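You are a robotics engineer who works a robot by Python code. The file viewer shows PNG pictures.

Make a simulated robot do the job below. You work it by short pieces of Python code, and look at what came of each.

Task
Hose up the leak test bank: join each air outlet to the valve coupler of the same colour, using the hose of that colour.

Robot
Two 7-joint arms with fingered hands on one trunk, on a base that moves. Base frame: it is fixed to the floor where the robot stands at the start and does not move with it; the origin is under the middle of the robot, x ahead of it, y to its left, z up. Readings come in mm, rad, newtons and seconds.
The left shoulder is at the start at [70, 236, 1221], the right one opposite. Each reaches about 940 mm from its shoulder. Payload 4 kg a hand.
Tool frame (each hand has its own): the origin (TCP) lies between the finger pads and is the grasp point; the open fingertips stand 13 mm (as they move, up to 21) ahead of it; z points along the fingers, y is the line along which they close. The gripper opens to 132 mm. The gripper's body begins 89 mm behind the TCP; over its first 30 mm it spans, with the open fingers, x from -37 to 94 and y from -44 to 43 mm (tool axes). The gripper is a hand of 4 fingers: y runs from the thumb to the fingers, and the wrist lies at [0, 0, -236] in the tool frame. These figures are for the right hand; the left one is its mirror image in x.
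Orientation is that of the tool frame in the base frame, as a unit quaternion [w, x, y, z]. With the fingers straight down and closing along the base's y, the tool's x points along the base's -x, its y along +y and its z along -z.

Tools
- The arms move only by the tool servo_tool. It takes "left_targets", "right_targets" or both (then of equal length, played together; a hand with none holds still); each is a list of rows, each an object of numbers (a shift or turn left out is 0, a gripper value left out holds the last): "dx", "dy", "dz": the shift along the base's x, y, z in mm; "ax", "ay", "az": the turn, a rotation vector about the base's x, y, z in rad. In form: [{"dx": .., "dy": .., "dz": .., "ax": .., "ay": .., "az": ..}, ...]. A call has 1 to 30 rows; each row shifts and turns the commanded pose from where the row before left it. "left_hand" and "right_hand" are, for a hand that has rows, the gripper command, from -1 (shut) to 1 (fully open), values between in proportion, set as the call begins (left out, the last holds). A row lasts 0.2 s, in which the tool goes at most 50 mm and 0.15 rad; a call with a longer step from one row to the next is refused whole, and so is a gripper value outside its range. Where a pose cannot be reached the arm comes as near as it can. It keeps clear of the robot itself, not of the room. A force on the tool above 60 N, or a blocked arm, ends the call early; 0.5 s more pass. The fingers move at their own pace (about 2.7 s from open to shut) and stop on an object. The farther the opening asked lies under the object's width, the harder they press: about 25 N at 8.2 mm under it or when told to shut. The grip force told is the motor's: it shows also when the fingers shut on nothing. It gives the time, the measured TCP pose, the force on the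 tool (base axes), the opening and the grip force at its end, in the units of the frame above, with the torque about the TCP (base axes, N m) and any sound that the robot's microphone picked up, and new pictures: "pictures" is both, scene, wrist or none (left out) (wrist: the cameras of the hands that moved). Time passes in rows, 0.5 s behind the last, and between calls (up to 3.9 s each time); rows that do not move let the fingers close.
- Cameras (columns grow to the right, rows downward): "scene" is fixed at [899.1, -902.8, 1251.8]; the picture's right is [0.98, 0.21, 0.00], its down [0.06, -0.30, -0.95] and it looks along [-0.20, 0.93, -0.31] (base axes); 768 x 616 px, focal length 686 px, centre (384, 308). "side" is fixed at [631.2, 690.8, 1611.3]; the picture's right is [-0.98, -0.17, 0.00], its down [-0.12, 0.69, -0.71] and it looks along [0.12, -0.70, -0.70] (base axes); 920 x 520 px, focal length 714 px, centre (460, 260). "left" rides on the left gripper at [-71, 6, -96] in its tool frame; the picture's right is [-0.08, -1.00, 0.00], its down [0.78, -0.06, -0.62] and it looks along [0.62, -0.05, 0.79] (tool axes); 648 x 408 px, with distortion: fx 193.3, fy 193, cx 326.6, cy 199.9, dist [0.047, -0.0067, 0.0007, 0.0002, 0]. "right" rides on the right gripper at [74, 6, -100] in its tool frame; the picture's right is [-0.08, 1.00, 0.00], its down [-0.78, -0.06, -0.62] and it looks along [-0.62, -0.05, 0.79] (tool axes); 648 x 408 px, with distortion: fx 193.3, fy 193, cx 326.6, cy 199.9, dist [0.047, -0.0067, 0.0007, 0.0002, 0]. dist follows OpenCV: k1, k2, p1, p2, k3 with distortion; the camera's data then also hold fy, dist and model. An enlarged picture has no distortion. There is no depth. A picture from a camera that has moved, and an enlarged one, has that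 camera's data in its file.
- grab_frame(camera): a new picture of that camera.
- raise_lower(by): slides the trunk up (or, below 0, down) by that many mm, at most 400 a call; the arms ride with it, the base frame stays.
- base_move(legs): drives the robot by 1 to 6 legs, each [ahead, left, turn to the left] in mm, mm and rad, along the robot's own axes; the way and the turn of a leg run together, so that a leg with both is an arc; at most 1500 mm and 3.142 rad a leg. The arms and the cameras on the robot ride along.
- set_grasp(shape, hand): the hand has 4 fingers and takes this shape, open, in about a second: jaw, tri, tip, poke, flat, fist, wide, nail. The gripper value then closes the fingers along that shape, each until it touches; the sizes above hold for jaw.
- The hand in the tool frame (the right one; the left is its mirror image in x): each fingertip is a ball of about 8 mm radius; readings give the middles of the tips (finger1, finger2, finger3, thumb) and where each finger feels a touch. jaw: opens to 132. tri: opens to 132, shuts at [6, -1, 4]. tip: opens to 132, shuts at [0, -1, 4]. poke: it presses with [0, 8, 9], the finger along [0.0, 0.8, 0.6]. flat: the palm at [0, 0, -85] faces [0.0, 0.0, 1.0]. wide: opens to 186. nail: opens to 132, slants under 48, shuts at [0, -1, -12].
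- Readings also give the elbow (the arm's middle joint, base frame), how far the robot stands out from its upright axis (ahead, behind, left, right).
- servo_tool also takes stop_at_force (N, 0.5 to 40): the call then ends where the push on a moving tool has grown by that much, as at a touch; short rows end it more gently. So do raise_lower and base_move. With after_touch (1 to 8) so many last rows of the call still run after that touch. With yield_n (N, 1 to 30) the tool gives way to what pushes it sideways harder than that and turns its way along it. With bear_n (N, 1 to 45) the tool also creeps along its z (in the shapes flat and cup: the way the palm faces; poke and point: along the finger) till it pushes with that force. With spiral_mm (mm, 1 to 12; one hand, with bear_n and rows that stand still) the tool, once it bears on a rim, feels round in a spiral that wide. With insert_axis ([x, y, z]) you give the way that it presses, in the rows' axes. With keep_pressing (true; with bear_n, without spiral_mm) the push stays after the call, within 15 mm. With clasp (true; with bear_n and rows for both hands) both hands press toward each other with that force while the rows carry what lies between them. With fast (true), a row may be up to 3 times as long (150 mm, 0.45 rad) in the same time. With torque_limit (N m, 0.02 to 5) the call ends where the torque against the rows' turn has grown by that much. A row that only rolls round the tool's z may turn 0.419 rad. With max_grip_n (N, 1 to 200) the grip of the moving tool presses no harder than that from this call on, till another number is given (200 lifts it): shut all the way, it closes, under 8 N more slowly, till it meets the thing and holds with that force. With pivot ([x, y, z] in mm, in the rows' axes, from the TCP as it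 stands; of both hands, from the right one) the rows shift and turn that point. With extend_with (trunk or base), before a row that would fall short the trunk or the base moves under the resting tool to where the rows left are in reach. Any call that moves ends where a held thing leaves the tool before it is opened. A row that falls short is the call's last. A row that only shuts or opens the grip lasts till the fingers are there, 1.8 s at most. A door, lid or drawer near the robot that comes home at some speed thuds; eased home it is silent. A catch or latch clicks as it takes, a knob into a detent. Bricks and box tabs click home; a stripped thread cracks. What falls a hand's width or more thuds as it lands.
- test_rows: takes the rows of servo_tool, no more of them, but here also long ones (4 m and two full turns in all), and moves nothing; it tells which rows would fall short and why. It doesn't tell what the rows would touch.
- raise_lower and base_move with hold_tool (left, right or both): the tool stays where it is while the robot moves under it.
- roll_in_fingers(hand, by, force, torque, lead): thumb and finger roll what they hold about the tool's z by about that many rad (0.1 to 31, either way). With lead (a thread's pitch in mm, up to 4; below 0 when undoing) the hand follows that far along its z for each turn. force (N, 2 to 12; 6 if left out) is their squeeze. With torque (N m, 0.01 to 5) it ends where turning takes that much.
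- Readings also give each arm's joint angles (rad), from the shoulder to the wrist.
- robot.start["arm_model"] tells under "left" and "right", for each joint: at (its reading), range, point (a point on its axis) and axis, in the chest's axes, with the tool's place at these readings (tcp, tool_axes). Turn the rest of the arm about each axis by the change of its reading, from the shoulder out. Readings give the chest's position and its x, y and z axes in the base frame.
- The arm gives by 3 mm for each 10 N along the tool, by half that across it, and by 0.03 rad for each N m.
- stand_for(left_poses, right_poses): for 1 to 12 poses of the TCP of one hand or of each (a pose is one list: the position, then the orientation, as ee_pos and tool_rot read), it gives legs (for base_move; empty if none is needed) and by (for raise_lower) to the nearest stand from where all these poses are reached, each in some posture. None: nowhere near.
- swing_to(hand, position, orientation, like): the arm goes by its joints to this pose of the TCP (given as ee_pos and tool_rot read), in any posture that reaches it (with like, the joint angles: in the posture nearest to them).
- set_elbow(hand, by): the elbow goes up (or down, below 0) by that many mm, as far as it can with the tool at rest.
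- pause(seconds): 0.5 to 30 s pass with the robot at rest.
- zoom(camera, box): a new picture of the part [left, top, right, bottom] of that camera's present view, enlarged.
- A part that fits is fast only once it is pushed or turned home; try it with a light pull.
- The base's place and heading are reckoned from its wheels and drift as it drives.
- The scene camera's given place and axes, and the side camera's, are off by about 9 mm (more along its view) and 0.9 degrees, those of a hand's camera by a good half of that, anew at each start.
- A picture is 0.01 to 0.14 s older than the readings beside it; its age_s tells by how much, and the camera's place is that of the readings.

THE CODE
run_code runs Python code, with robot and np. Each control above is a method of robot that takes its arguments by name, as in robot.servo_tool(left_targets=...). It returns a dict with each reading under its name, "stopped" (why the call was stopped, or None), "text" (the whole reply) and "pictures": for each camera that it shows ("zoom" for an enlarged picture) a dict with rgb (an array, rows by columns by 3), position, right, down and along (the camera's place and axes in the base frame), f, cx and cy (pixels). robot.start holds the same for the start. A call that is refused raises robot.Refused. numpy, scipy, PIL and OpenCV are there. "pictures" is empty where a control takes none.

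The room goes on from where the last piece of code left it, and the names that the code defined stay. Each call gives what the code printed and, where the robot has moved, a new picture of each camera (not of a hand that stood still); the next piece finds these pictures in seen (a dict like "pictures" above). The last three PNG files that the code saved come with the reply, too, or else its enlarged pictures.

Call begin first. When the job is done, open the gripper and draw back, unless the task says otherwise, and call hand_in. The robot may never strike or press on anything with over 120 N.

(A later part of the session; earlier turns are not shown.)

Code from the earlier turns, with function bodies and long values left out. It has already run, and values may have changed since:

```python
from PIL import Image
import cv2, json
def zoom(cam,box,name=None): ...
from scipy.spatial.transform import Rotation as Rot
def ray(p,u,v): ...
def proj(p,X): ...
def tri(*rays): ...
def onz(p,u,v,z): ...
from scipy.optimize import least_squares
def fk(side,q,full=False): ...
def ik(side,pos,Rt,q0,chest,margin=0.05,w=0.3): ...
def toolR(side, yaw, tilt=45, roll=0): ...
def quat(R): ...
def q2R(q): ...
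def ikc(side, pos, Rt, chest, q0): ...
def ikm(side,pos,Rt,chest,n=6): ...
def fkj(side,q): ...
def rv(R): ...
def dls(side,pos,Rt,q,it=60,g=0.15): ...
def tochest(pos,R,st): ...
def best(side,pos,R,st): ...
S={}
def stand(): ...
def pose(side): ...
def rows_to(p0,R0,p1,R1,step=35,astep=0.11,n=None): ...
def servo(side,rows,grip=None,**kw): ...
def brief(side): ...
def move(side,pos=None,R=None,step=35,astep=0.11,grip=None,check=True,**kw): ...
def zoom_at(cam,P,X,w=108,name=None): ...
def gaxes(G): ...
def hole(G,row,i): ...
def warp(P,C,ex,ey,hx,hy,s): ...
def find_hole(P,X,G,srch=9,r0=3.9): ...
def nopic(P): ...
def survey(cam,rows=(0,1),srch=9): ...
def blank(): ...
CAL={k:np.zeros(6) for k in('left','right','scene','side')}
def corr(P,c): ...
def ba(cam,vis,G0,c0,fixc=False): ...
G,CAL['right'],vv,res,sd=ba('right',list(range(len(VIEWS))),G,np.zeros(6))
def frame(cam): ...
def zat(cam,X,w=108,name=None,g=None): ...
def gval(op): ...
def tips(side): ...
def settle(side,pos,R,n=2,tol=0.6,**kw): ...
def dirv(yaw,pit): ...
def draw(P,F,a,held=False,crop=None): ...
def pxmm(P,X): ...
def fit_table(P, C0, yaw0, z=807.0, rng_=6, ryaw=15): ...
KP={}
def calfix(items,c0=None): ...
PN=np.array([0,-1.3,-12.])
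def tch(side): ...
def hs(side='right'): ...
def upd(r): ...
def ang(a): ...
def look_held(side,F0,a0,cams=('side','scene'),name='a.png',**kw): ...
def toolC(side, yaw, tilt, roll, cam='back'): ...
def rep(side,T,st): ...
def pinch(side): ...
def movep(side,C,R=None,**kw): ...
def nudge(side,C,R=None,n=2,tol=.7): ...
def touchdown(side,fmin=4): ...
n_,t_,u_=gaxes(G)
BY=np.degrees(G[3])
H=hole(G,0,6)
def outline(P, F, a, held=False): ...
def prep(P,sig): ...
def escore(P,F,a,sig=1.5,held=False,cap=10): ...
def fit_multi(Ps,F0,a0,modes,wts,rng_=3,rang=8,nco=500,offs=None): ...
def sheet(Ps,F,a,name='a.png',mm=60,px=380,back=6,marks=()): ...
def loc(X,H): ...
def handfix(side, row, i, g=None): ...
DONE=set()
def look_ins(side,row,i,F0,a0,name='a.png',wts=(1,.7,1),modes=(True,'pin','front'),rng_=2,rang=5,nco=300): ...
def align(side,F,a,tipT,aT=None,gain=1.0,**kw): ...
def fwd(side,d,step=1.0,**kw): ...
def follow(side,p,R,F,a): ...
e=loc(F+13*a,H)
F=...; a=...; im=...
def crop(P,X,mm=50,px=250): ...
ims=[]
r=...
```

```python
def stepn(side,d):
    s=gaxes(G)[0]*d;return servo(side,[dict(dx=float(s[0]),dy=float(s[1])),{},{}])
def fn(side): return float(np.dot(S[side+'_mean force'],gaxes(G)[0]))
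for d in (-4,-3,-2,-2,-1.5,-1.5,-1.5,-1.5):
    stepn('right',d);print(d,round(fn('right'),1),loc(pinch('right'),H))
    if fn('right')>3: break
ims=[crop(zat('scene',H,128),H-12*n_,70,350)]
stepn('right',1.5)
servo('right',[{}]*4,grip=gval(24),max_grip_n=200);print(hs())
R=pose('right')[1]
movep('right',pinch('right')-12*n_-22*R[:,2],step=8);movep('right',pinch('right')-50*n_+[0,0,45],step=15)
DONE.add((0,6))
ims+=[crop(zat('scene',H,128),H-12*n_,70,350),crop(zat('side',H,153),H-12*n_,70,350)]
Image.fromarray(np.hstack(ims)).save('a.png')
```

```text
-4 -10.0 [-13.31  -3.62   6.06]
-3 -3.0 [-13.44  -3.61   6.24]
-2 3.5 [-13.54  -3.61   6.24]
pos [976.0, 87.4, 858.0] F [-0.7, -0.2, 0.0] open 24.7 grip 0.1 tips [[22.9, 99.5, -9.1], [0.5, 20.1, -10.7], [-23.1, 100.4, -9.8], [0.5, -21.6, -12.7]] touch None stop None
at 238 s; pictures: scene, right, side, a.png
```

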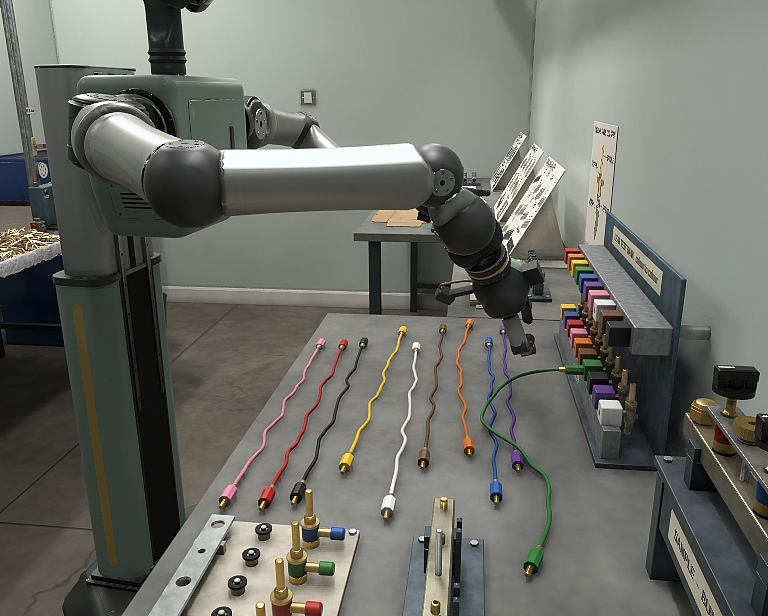

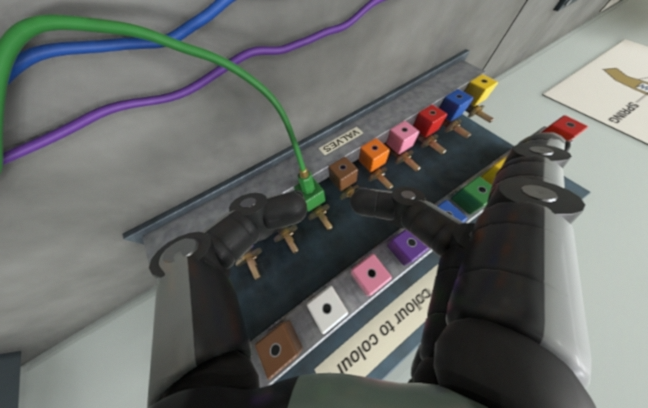

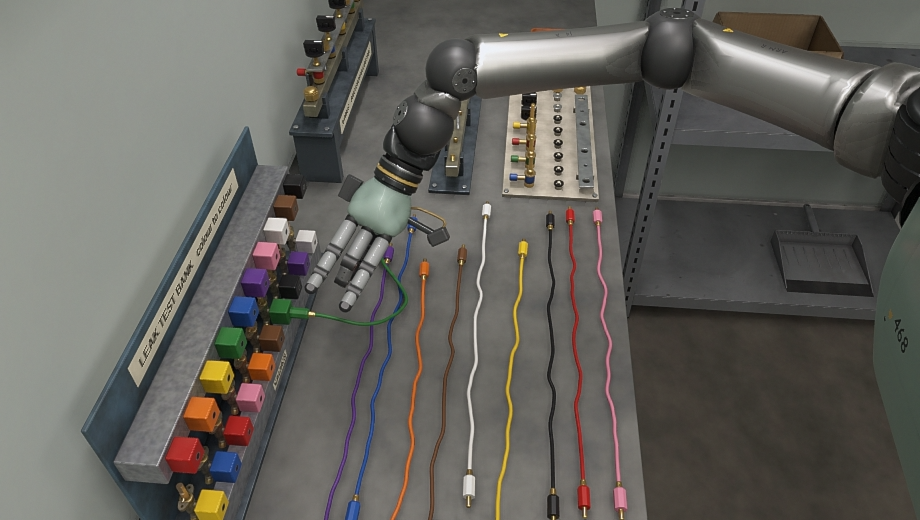

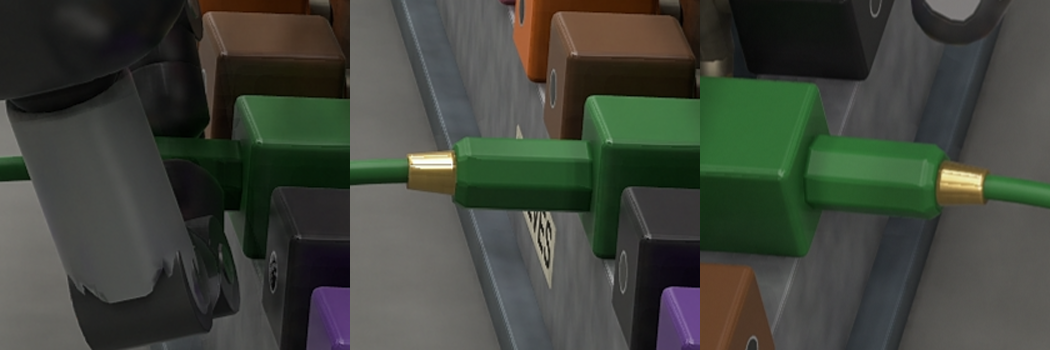

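```python
def slerp_move(side,C,yaw,tilt,roll,frm,cam='back',step=30,astep=.11,**kw):
    # move pinch linearly while yaw/tilt/roll go linearly from frm
    p0,R0=pose(side);C0=p0+R0@PN;C=np.array(C,float);to=np.array([yaw,tilt,roll],float);frm=np.array(frm,float)
    n=max(1,int(np.ceil(max(np.linalg.norm(C-C0)/step,np.radians(np.linalg.norm(to-frm))/astep))))
    dR0=Rot.from_matrix(R0@toolC(side,*frm,cam).T).as_rotvec();n=max(n,int(np.linalg.norm(dR0)/.03))
    rows=[];pp,Rp=p0,R0
    for k in range(1,n+1):
        s=k/n;R=Rot.from_rotvec(dR0*(1-s)).as_matrix()@toolC(side,*(frm+(to-frm)*s),cam);p=C0+(C-C0)*s-R@PN
        rows+=rows_to(pp,Rp,p,R,49,.148);pp,Rp=p,R
    for i in range(0,len(rows),30):
        t=robot.test_rows(**{side+'_targets':rows[i:i+30]})
        LAST['test']=t
        r=servo(side,rows[i:i+30],**kw)
        if r['stopped']: print('STOPPED',r['stopped'],hs(side));raise RuntimeError('stopped')
    p,Rn=pose(side);e=np.linalg.norm(p-pp);ea=np.degrees(np.linalg.norm(rv(Rn@Rp.T)))
    if e>7 or ea>3: print('OFF',e,ea,brief(side),t['text']);raise RuntimeError('short')
LAST={}
def ytr(side,near=None):
    # present yaw, tilt, roll for camera-behind poses
    R=pose(side)[1]
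    def f(x): return rv(R@toolC(side,*x).T)
    y0=np.degrees(np.arctan2(-R[1,0]*(1 if side=='right' else -1),-R[0,0]*(1 if side=='right' else -1)))
    x=least_squares(f,[y0,28,10]).x
    ref=YAW[side] if near is None else near
    x[0]=(x[0]-ref+180)%360-180+ref;return x
YAW={'right':5.,'left':5.}
def go(side,C,yaw=None,tilt=28,roll=4,**kw):
    fr=ytr(side);yaw=fr[0] if yaw is None else yaw
    slerp_move(side,C,yaw,tilt,roll,fr,**kw);YAW[side]=yaw
def hover(side,C0,yaw0,op=20,h=42,roll=4,rng_=6,ryaw=15,z=807.,name='a.png',tilt=28):
    a=dirv(np.radians(yaw0),0)
    go(side,[C0[0]-3*a[0],C0[1]-3*a[1],811+h],yaw0,tilt,roll,step=20,grip=gval(op),stop_at_force=None)
    V=zat(side,[C0[0],C0[1],z],150);Cw,yw,sc=fit_table(V,C0,yaw0,z,rng_,ryaw);a=dirv(np.radians(yw),0)
    print('plug',Cw,round(yw,1),round(sc,2),brief(side))
    im=sheet([V],Cw+13*a,a,name,mm=80,back=12);return Cw,yw,sc,im
_servo=servo
def servo(side,rows,grip=None,**kw):
    return _servo(side,rows,grip,**{k:v for k,v in kw.items() if v is not None})
print(ytr('right'))
go('right',[800,150,950],50,28,15)
go('right',[600,270,920],95,28,4);print(LAST['test']['text'])
Cw,yw,sc,im=hover('right',KP['blackL'],95.6)
```

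```text
[ 5.6  25.32 32.26]
every row is in reach
right fingertips at the last pose, as now bent (base frame): [[502.0, 243.0, 913.0], [580.0, 269.0, 920.0], [499.0, 283.0, 936.0], [622.0, 273.0, 918.0]]
plug [598.79 278.64 807.  ] 95.4 0.79 right pos [597.8, 277.9, 843.2] F [0.4, -0.3, -0.9] open 19.8 grip 0.1 q [1.39, 0.65, -1.64, 2.03, -1.03, 0.01, -0.33] stop None
at 245 s; pictures: scene, right, side, a.png
```

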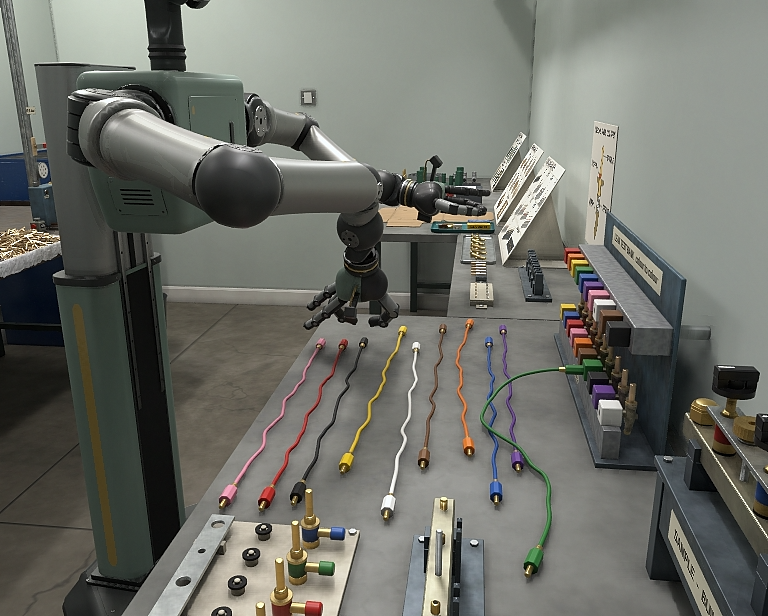

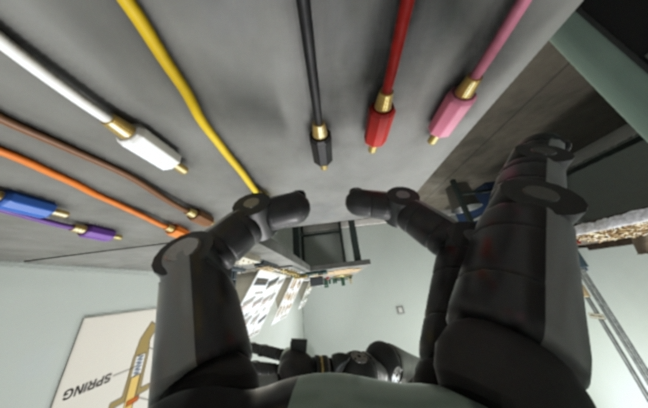

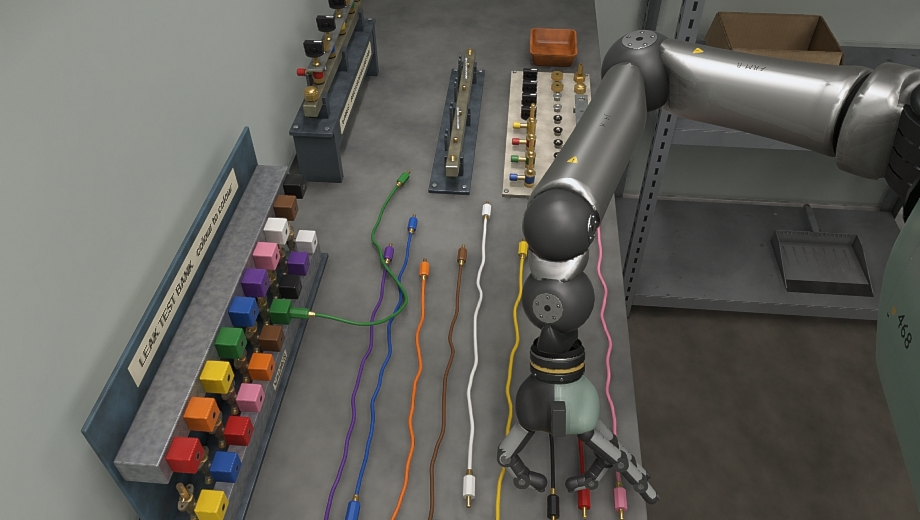

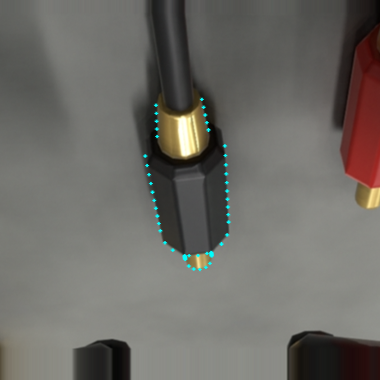

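```python
def descend(side,Cw,yw,off=-2.5,lat=0,roll=4,tilt=28,z0=821):
    a=dirv(np.radians(yw),0);s=np.array([-a[1],a[0],0]);C=Cw+off*a+lat*s;R=toolC(side,yw,tilt,roll);YAW[side]=yw
    servo(side,rows_to(*pose(side),np.array([C[0],C[1],z0+6])-R@PN,R,8,.03),stop_at_force=4)
    if S['stopped']: print('early stop',hs(side))
    nudge(side,[C[0],C[1],z0],R,n=1)
    e=pinch(side)-C
    if np.hypot(e[0],e[1])>1.3: nudge(side,[C[0],C[1],z0-1],R,n=1)
    t=touchdown(side);e=pinch(side)-Cw;print('  along',round(e@a,1),'lat',round(e@s,1));return t
def close_lift(side,h=40,fN=25,drift=(0,0)):
    servo(side,[{}]*6,grip=-1,max_grip_n=6);o1=S[side+'_opening']
    d=dict(dx=drift[0]/9,dy=drift[1]/9)
    servo(side,[dict(dz=2,**d)]*3+[dict(dz=5,**d)]*3+[dict(dz=(h-21)/3,**d)]*3)
    if fN>6: servo(side,[{}]*4,grip=-1,max_grip_n=fN)
    print('closed',o1,'lifted',hs(side))
    assert 6<S[side+'_opening']<13 and not S['stopped']
def putdown(side,op=22,up=45):
    z=pinch(side)[2]
    if z>826: movep(side,pinch(side)+[0,0,824-z],step=10)
    servo(side,[dict(dz=-1.5)]*8,stop_at_force=6)
    print('put at',pinch(side))
    servo(side,[{}]*4,grip=gval(op),max_grip_n=200)
    movep(side,pinch(side)+[0,0,up],step=12)
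t=descend('right',Cw,yw,off=9)
if max(t[1,2],t[3,2])<813:
    close_lift('right',36,6)
    go('right',pinch('right')+[-22,72,0],100,28,4,step=15)
    putdown('right',up=36)
    g=frame('right');Image.fromarray(g['rgb']).save('a.png')
```

```text
down: finger [578.96 287.   812.22] thumb [615.95 287.87 812.75] idle z [809.4  831.49] F [0.49, 0.81, 4.09] [None, [4.5, 35.7, -9.5], None, [5.5, -21.3, -3.5]]
  along 8.5 lat -0.0
closed 10.8 lifted pos [595.3, 292.6, 833.8] F [-0.5, -0.4, 0.0] open 9.7 grip 2.6 tips [[22.9, 94.0, -5.7], [0.4, 11.7, -10.0], [-23.2, 90.5, -2.9], [0.9, -15.7, -13.0]] touch [None, [0.5, 6.0, -10.9], None, [0.1, -7.3, -11.9]] stop None
put at [575.87 360.21 816.75]
at 264 s; pictures: scene, right, side, a.png
```

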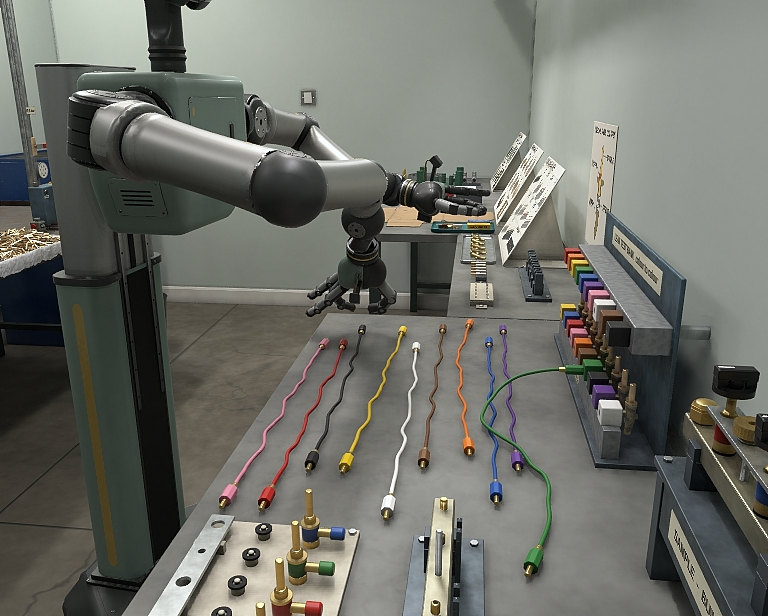

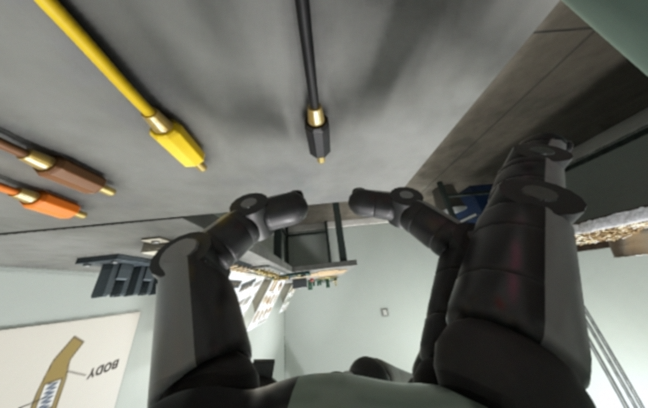

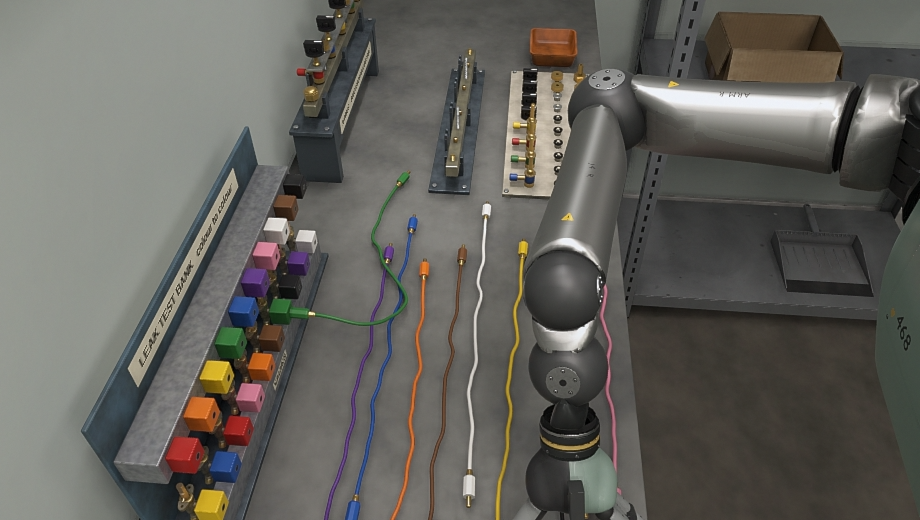

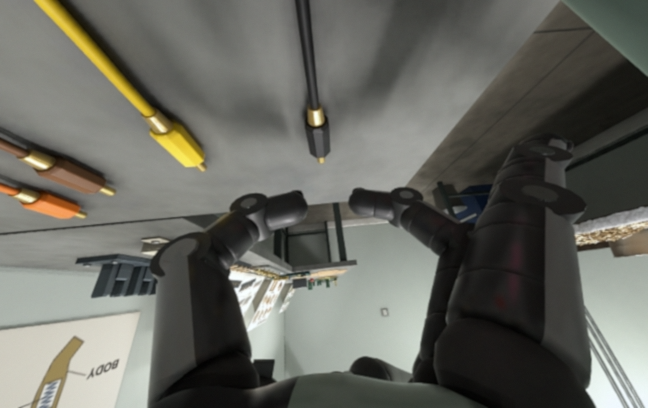

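```python
def held_guess(side):
    R=pose(side)[1];sg=1 if side=='right' else -1
    a=R@np.array([-sg*np.cos(np.radians(28)),0,np.sin(np.radians(28))]);d=R@np.array([sg*np.sin(np.radians(28)),0,np.cos(np.radians(28))])
    return pinch(side)+15.5*a+4*d,a
def to_socket(side,row,i,via=None,roll=32):
    n,t,u=gaxes(G);H=hole(G,row,i)
    go(side,H-110*n+[0,0,35 if row==0 else 10],BY,28,roll,step=20,astep=.09)
    go(side,H-62*n+[0,0,8],BY,28,roll,step=15)
    sg=1 if side=='right' else -1
    movep(side,H-44*n+[0,0,3.4]-sg*2*t,toolC(side,BY,28,roll),step=8,stop_at_force=4)
    print(hs(side))
def aim(side,row,i,F=None,a=None,**kw):
    n,t,u=gaxes(G);H=hole(G,row,i);ims=[]
    if F is None:
        F,a=held_guess(side);F,a,im=look_ins(side,row,i,F,a,None,rng_=4,rang=9,nco=700,**kw);ims.append(im)
    for k,d in enumerate((5,3,3,3)):
        F,a=align(side,F,a,H-d*n,stop_at_force=4,gain=.9 if k<2 else .5)
        F,a,im=look_ins(side,row,i,F,a,None,nco=120,rng_=1.5,rang=3,**kw);e=loc(F+13*a,H)
        if np.hypot(e[1],e[2])<.75 and np.degrees(np.arccos(min(1,a@n)))<2.5: break
    ims.append(im);Image.fromarray(np.vstack(ims)).save('a.png')
    return F,a
Cw,yw,sc,im=hover('right',[577,351],98,h=36)
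t=descend('right',Cw,yw)
assert max(t[1,2],t[3,2])<812.5
close_lift('right',50)
go('right',[680,290,930],70,28,10,step=20)
go('right',[800,130,930],30,28,22,step=20)
to_socket('right',0,7)
F,a=aim('right',0,7)
```

```text
plug [578.95 351.24 807.  ] 98.6 0.79 right pos [575.0, 352.0, 838.0] F [0.2, -0.6, 0.3] open 21.2 grip 0.0 q [1.37, 0.45, -1.63, 1.98, -1.04, -0.06, -0.23] stop None
down: finger [559.69 346.87 810.32] thumb [598.07 351.85 810.69] idle z [807.22 829.03] F [0.92, -0.98, 4.43] [[25.5, 99.5, -6.2], None, None, [6.1, -21.2, -3.7]]
  along -1.7 lat -0.3
closed 10.8 lifted pos [577.4, 354.0, 847.9] F [0.2, 0.4, -0.7] open 7.9 grip 11.7 tips [[23.8, 87.8, -1.2], [0.3, 11.1, -10.9], [-22.8, 81.0, 2.4], [-0.6, -14.5, -12.4]] touch [None, [0.0, 6.2, -10.5], None, [0.1, -8.1, -11.0]] stop None
pos [951.6, 39.2, 855.6] F [-0.4, -0.2, -0.2] open 7.9 grip 11.5 tips [[22.8, 78.1, 3.9], [0.3, 11.1, -10.9], [-23.4, 79.0, 3.9], [-0.6, -14.5, -12.4]] touch [None, [-0.3, 5.5, -9.8], None, [0.3, -8.6, -9.4]] stop None
tip [-13.56   0.35  -0.68] ang [-3.91  4.2 ] sc [0.59, 0.61, 0.84] handfix [-0.5   1.58 -0.66] 3
tip [-4.13 -0.09  0.11] ang [-0.81  0.3 ] sc [0.64, 0.7, 0.84] handfix [-0.38  1.63  0.32] 2
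at 287 s; pictures: scene, right, side, a.png
```

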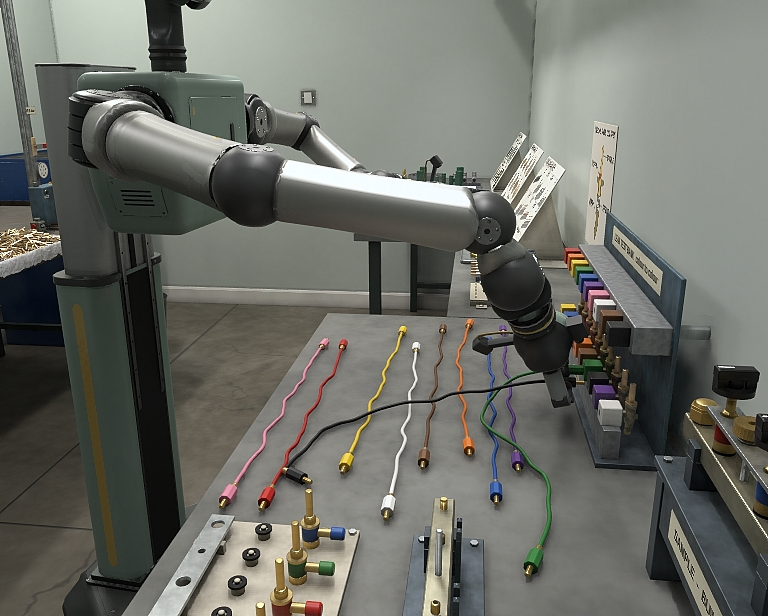

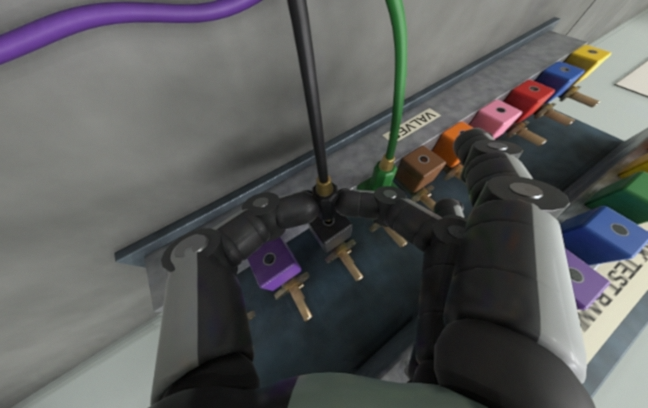

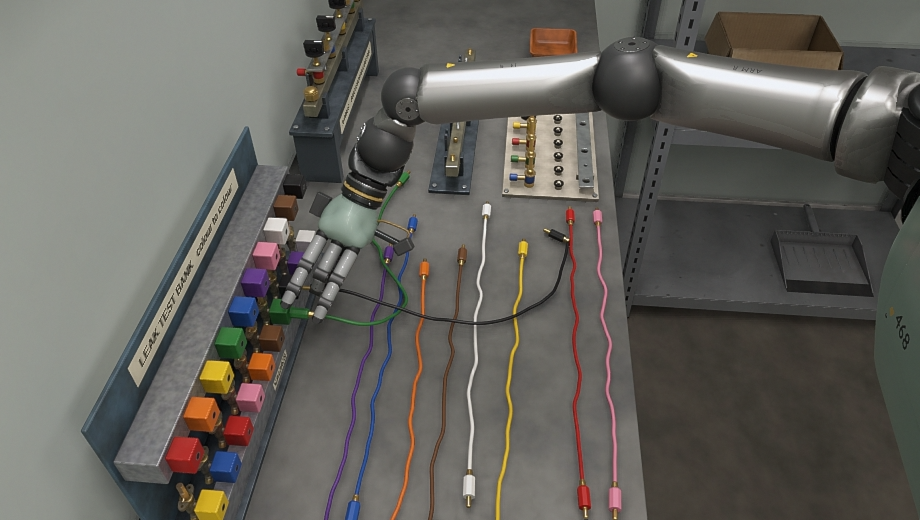

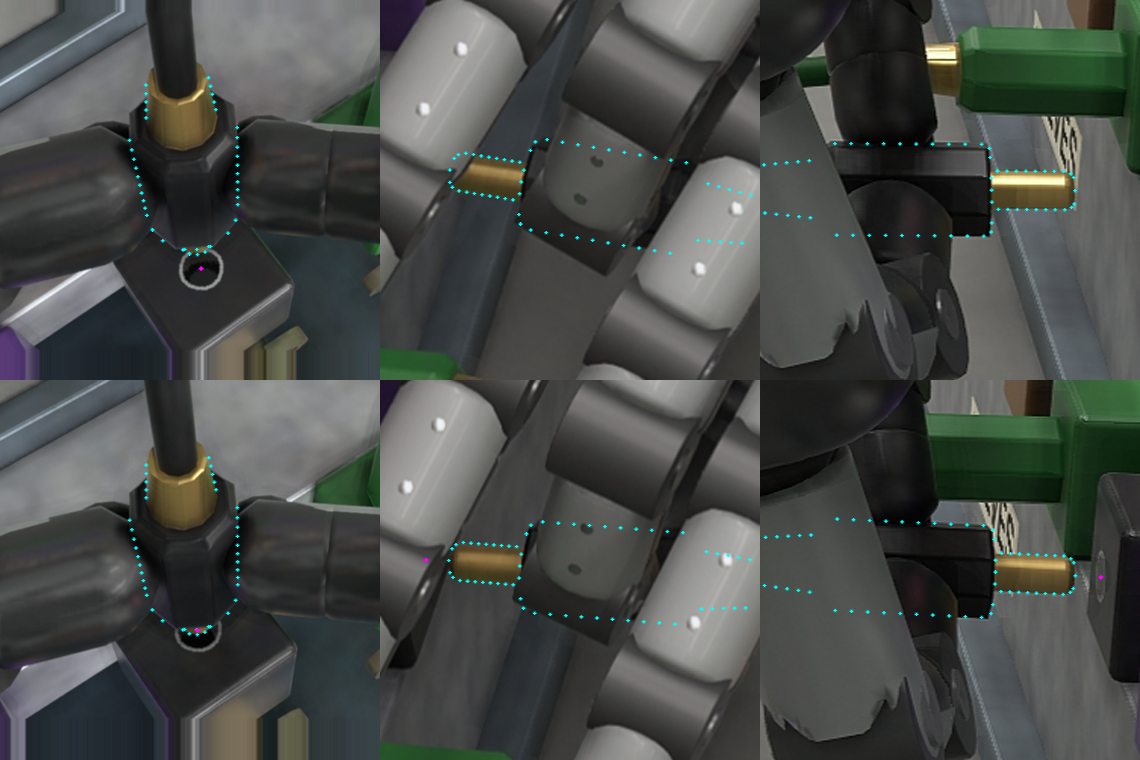

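```python
def push(side,row,i,F,a):
    n,t,u=gaxes(G);H=hole(G,row,i);p,R=pose(side);e=loc(F+13*a,H)
    r=fwd(side,-e[0]+11,stop_at_force=4);F1,a1=follow(side,p,R,F,a);d=loc(F1+13*a1,H);print('first stop at',d,S[side+'_contact_force'])
    if d[0]<4: 
        Image.fromarray(np.hstack([crop(zat(c,H,128),H-12*n,60,380) for c in('scene','side',side)])).save('a.png');return False
    snap='snap' in r['text'];log=[];after=0
    for k in range(13):
        r=stepn(side,3.0 if k<2 and not snap else 1.8);f=fn(side);log.append((round(float(loc(pinch(side),H)[0]),1),round(f,1)))
        if snap: after+=1
        if 'snap' in r['text']: snap=True
        if r['stopped'] or f<-24 or (after>=1 and f<-13.5): break
    print('push',log,'snap',snap,'lateral',S.get(side+'_mean force'),S[side+'_opening'])
    return snap
def release(side,row,i,pull=True):
    n,t,u=gaxes(G);H=hole(G,row,i);log=[]
    for k in range(8):
        f=fn(side);stepn(side,-float(np.clip((4-f)/3.2,1,4)));log.append((round(float(loc(pinch(side),H)[0]),1),round(fn(side),1)))
        if fn(side)>2.8: break
    print('pull',log)
    stepn(side,1.3)
    servo(side,[{}]*4,grip=gval(23),max_grip_n=200)
    R=pose(side)[1]
    movep(side,pinch(side)-12*n-22*R[:,2],step=8,stop_at_force=5);movep(side,pinch(side)-50*n+[0,0,45],step=15)
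    DONE.add((row,i))
    Image.fromarray(np.hstack([crop(zat('scene',H,128),H-12*n,70,300),crop(zat('side',H,153),H-12*n,70,300)])).save('a.png')
ok=push('right',0,7,F,a)
if ok: release('right',0,7)
```

```text
first stop at [ 6.24  0.19 -0.76] [-1.4, 0.0, -0.4]
  >> heard: snap
push [(-22.4, -3.8), (-21.3, -8.5), (-20.7, -10.5), (-17.6, -11.4), (-16.0, -10.3), (-14.6, -11.3), (-14.4, -17.1)] snap True lateral [-17.06, -0.89, 0.39] 7.0
pull [(-14.5, -7.9), (-15.2, 2.7), (-15.7, 4.4)]
at 304 s; pictures: scene, right, side, a.png
```

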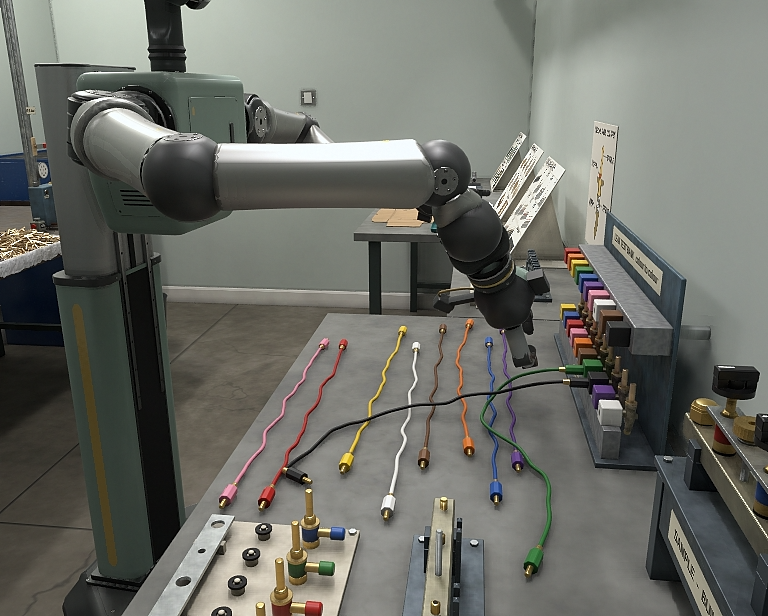

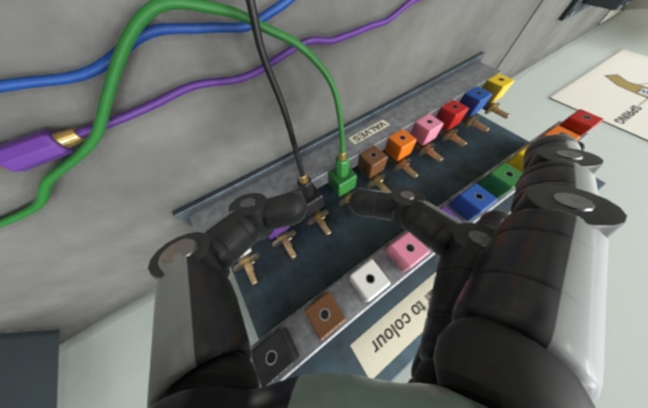

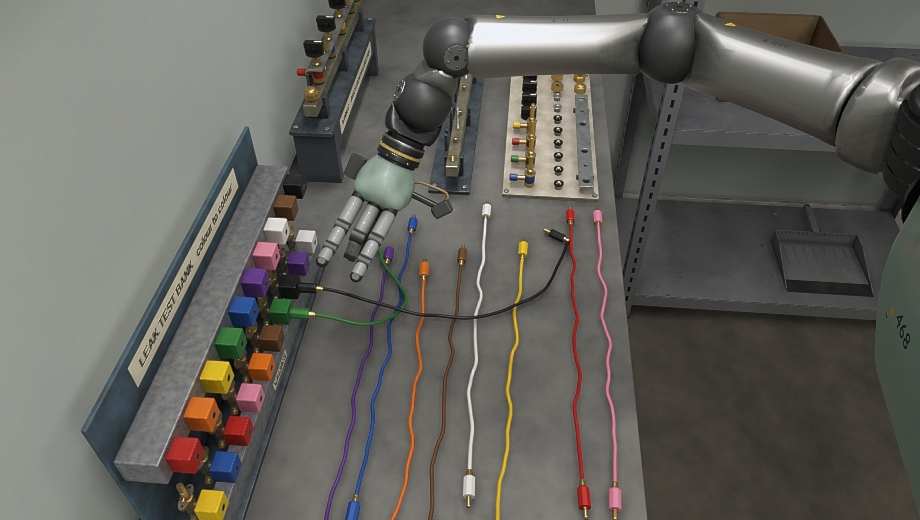

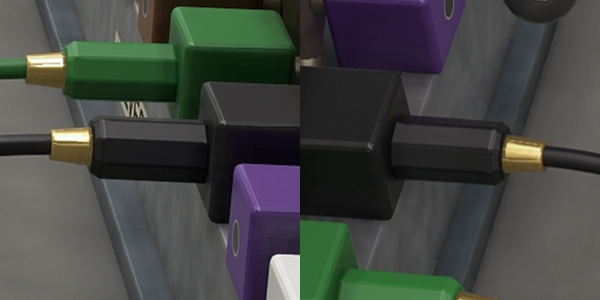

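```python
def guess(cam,uv,z=807):
    return onz(corr(seen[cam],CAL[cam]),*uv,z)
C0=guess('scene',(504,329));print(C0,guess('scene',(469,324)),guess('scene',(489,342)))
go('right',[830,150,940],45,28,15)
r=upd(robot.raise_lower(by=-30));print(r['chest position'],r['left_ee_pos'])
go('right',[840,300,900],80,28,4)
p,R=pose('right');R1=toolC('right',92,28,4)
for z in (850,811):
    t=robot.test_rows(right_targets=rows_to(p,R,np.array([C0[0],C0[1],z])-R1@PN,R1));print(t['text'])
```

```text
[854.12 412.87 807.  ] [782.57 430.31 807.  ] [830.34 330.48 807.  ]
[193.2, 285.8, 1178.9] [778.5, 614.3, 981.5]
every row is in reach
right fingertips at the last pose, as now bent (base frame): [[749.0, 388.0, 844.0], [831.0, 412.0, 849.0], [750.0, 430.0, 864.0], [873.0, 413.0, 847.0]]
every row is in reach
right fingertips at the last pose, as now bent (base frame): [[749.0, 388.0, 805.0], [831.0, 412.0, 810.0], [750.0, 430.0, 825.0], [872.0, 413.0, 808.0]]
at 310 s; pictures: scene, right, left, side
```

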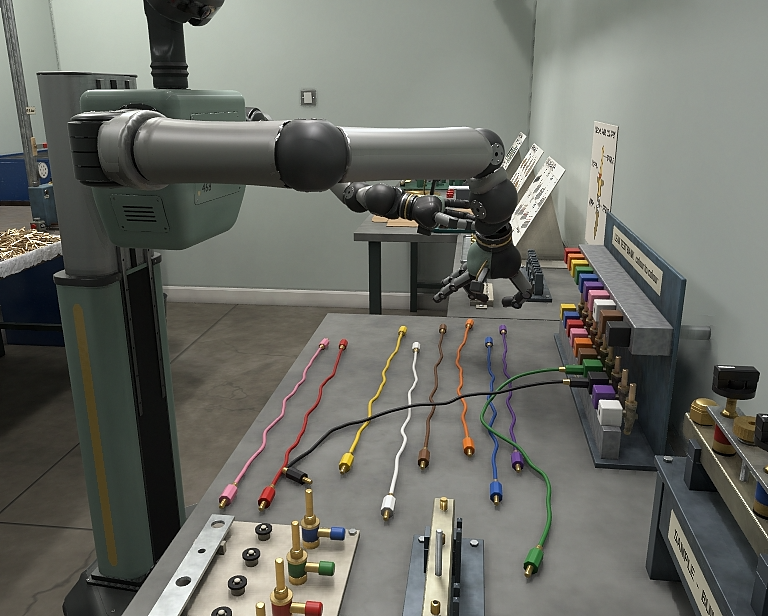

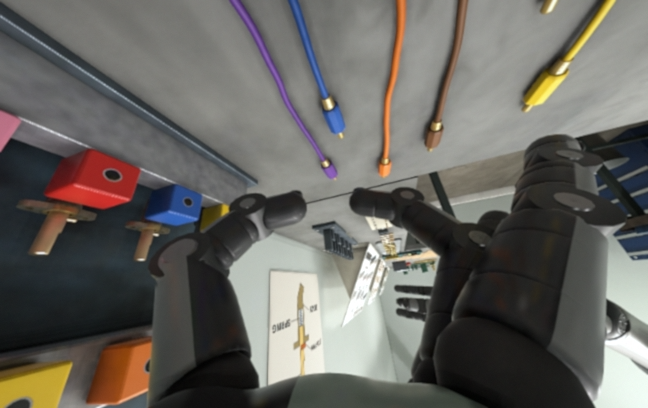

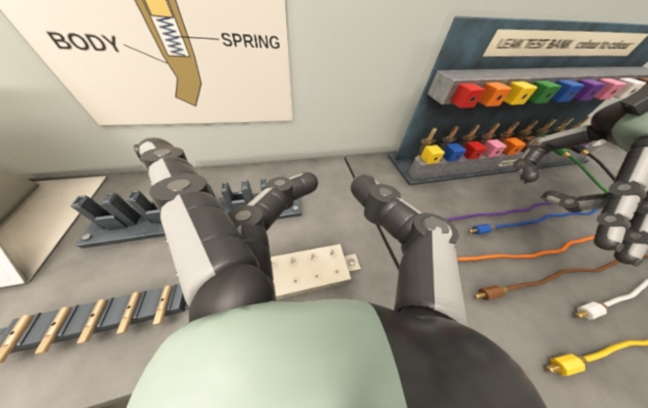

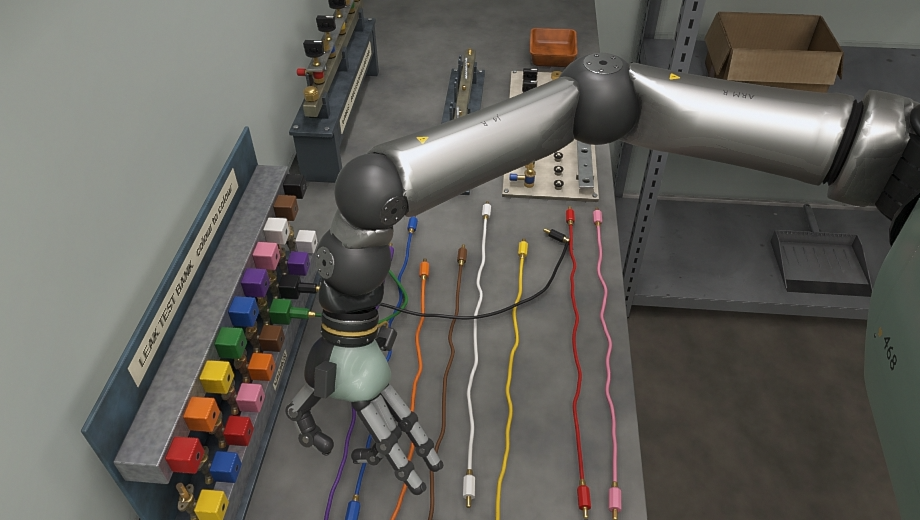

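```python
Cw,yw,sc,im=hover('right',C0,92,h=38,rng_=8,name='b.png')
assert sc>.55
t=descend('right',Cw,yw)
assert max(t[1,2],t[3,2])<812.5
close_lift('right',60,drift=(0,-10))
go('right',[850,330,940],65,28,12,step=20)
go('right',[860,200,980],30,28,22,step=20)
zoom('scene',[300,260,680,590],'c.png')
```

```text
plug [852.7  407.13 807.  ] 95.0 0.75 right pos [851.1, 414.5, 837.4] F [0.6, 0.3, 0.5] open 19.3 grip 0.1 q [1.56, -0.22, -2.0, 0.48, -0.98, 0.76, -0.64] stop None
down: finger [833.28 402.29 811.82] thumb [870.25 404.87 809.86] idle z [806.11 829.95] F [-0.39, 0.48, 5.39] [[26.2, 99.9, -4.4], None, None, [5.8, -21.5, -4.6]]
  along -3.2 lat 1.2
closed 10.1 lifted pos [849.3, 398.7, 859.1] F [-0.6, -0.5, 0.0] open 8.5 grip 11.0 tips [[23.0, 85.0, 1.2], [0.4, 11.0, -10.2], [-22.7, 80.6, 2.5], [-0.1, -14.7, -12.7]] touch [None, [0.4, 5.6, -8.7], None, [-1.0, -7.7, -10.3]] stop None
at 328 s; pictures: scene, right, side, b.png, c.png
```

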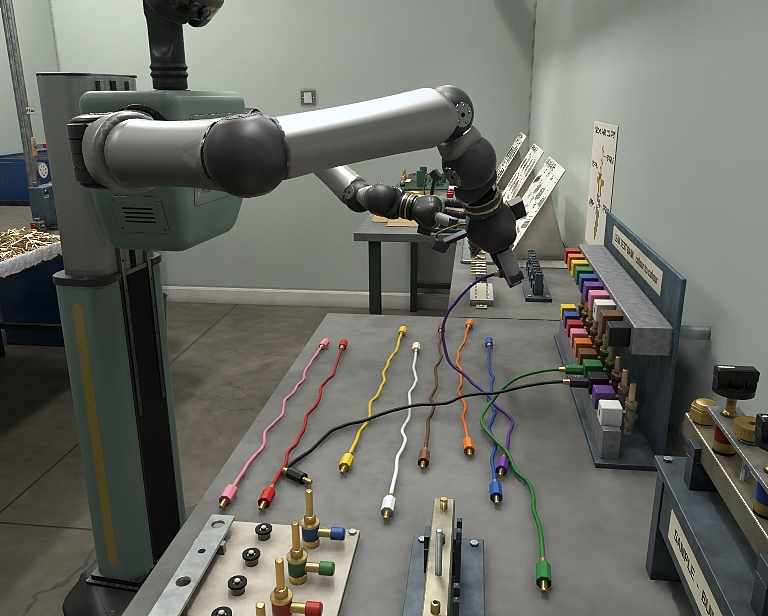

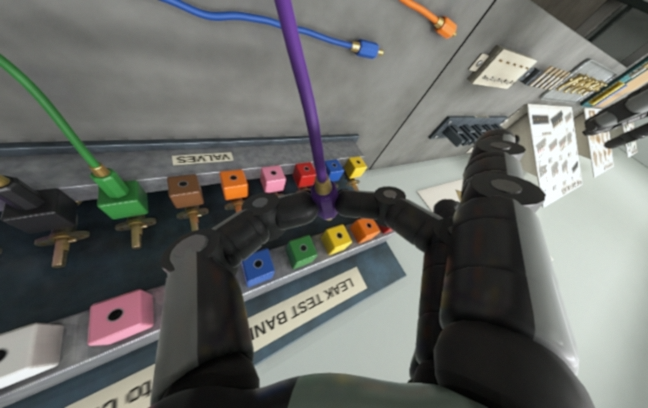

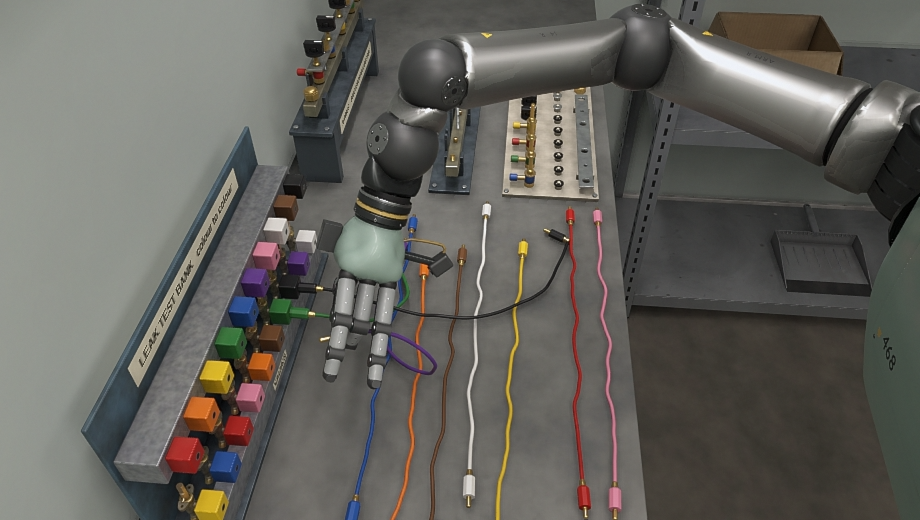

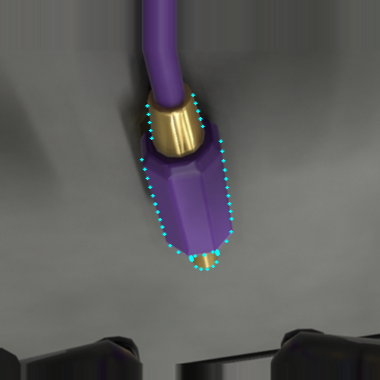

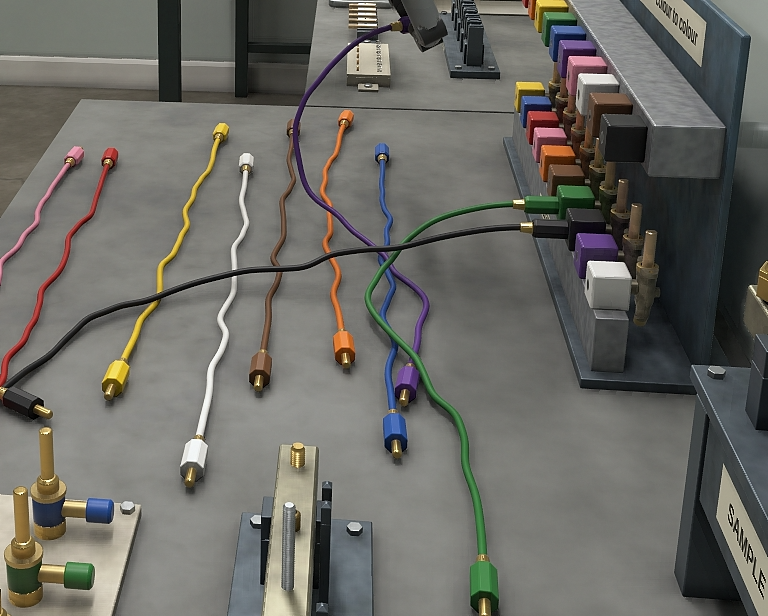

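```python
go('right',[860,40,950],10,28,30,step=20);print(hs())
to_socket('right',0,8)
F,a=aim('right',0,8)
```

```text
pos [865.3, 48.5, 942.6] F [-0.2, 0.3, 0.3] open 8.4 grip 11.6 tips [[23.0, 87.2, 0.1], [0.4, 11.0, -10.2], [-22.4, 78.7, 3.0], [-0.1, -14.7, -12.7]] touch [None, [-0.1, 5.3, -8.4], None, [0.2, -8.5, -9.4]] stop None
pos [955.6, -10.9, 856.3] F [-0.8, -1.2, 0.1] open 7.6 grip 11.5 tips [[23.0, 87.2, 0.1], [-0.5, 11.4, -10.3], [-23.7, 78.6, 3.8], [-0.1, -14.7, -12.7]] touch [None, [0.4, 6.1, -7.7], None, [-0.4, -8.6, -7.9]] stop None
tip [-14.91  -0.52   0.24] ang [-1.61  4.3 ] sc [0.67, 0.75, 0.83] handfix [-0.7   0.2   0.23] 3
tip [-4.81  0.17 -0.27] ang [-0.41  0.3 ] sc [0.69, 0.64, 0.8] handfix [-0.16  2.14 -0.16] 3
at 336 s; pictures: scene, right, side, a.png
```

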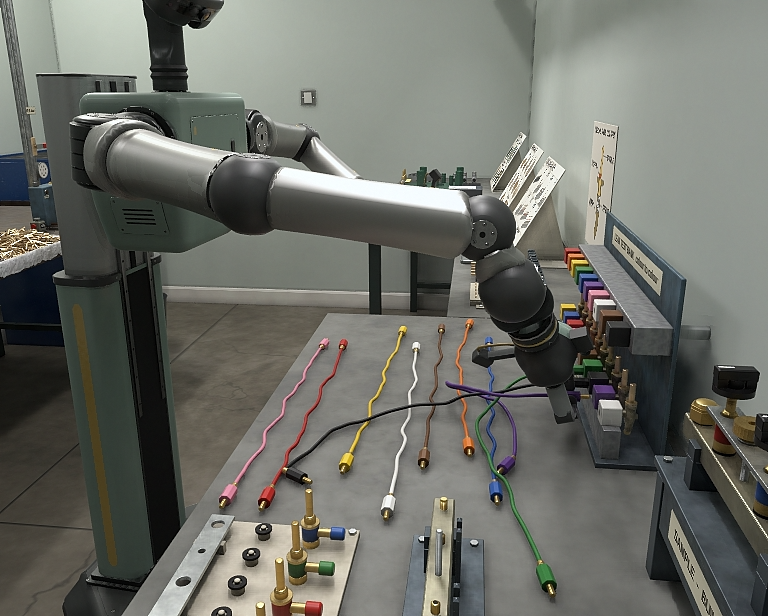

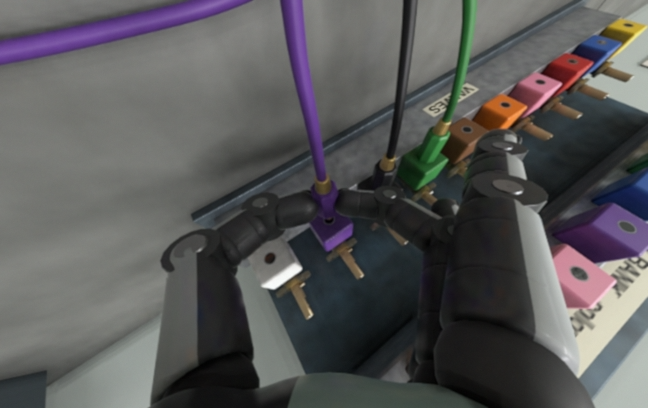

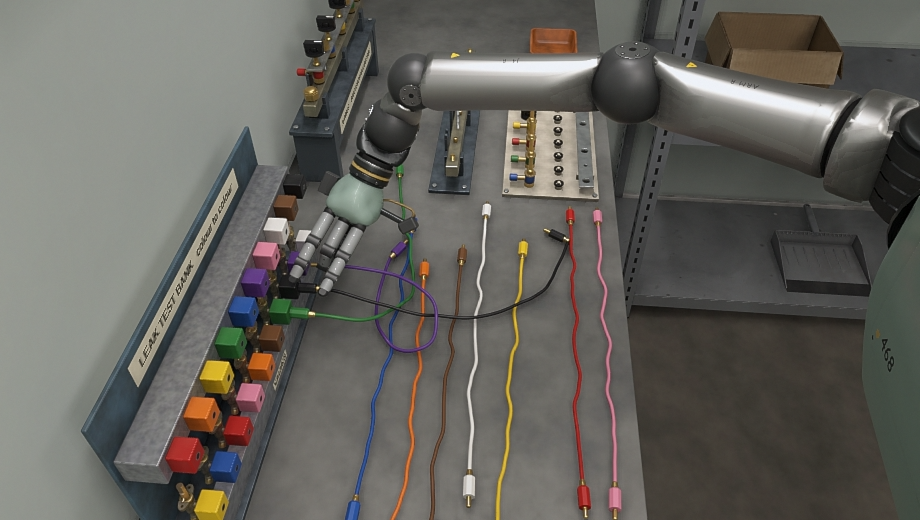

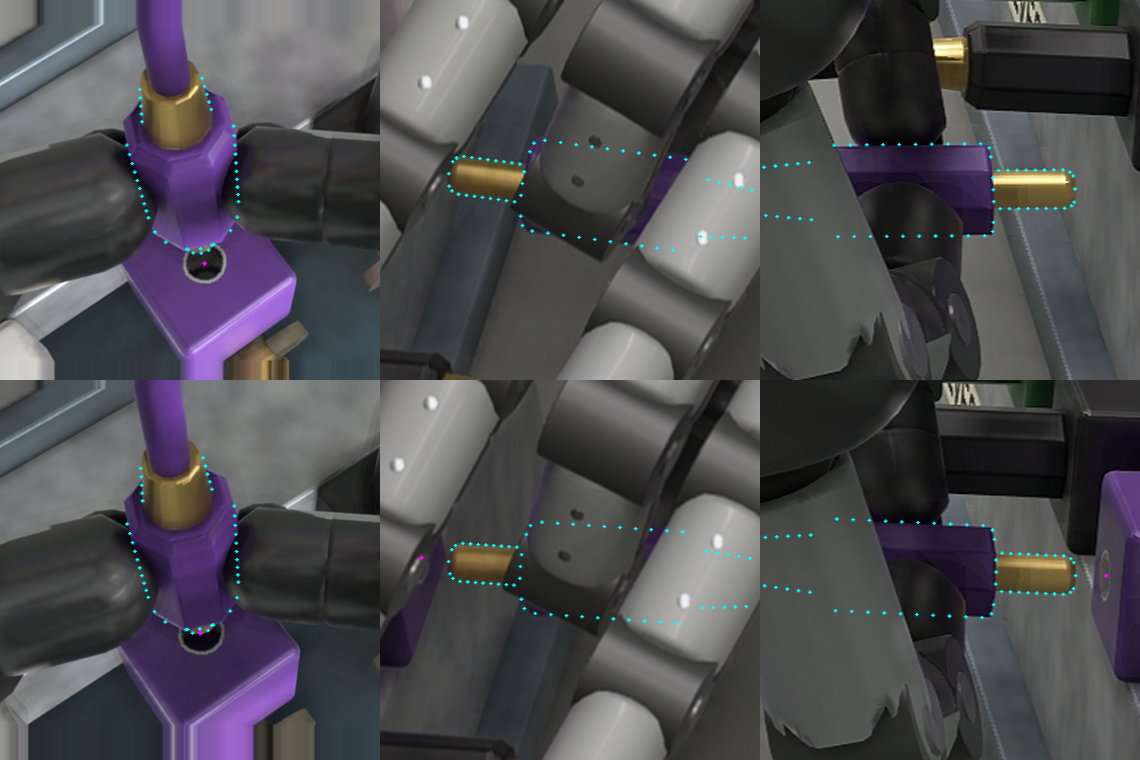

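```python
ok=push('right',0,8,F,a)
assert ok
release('right',0,8)
go('right',[820,80,970],35,28,18)
go('right',[710,250,930],95,28,4)
Cw,yw,sc,im=hover('right',guess('scene',(416,346)),96,h=38,rng_=8,name='b.png')
```

```text
first stop at [ 4.66  0.53 -0.17] [-1.0, -2.0, -1.1]
  >> heard: snap
push [(-22.0, -3.9), (-20.7, -8.1), (-18.3, -11.7), (-16.2, -10.4), (-14.2, -10.2), (-13.9, -13.5)] snap True lateral [-13.49, -0.91, 1.71] 6.7
pull [(-14.1, -4.2), (-14.3, 4.4)]
plug [700.82 271.89 807.  ] 97.9 0.73 right pos [697.2, 283.5, 838.7] F [-0.8, -0.1, 0.4] open 19.7 grip 0.1 q [1.47, 0.53, -1.59, 1.69, -1.12, 0.2, -0.48] stop None
at 359 s; pictures: scene, right, side, a.png, b.png
```

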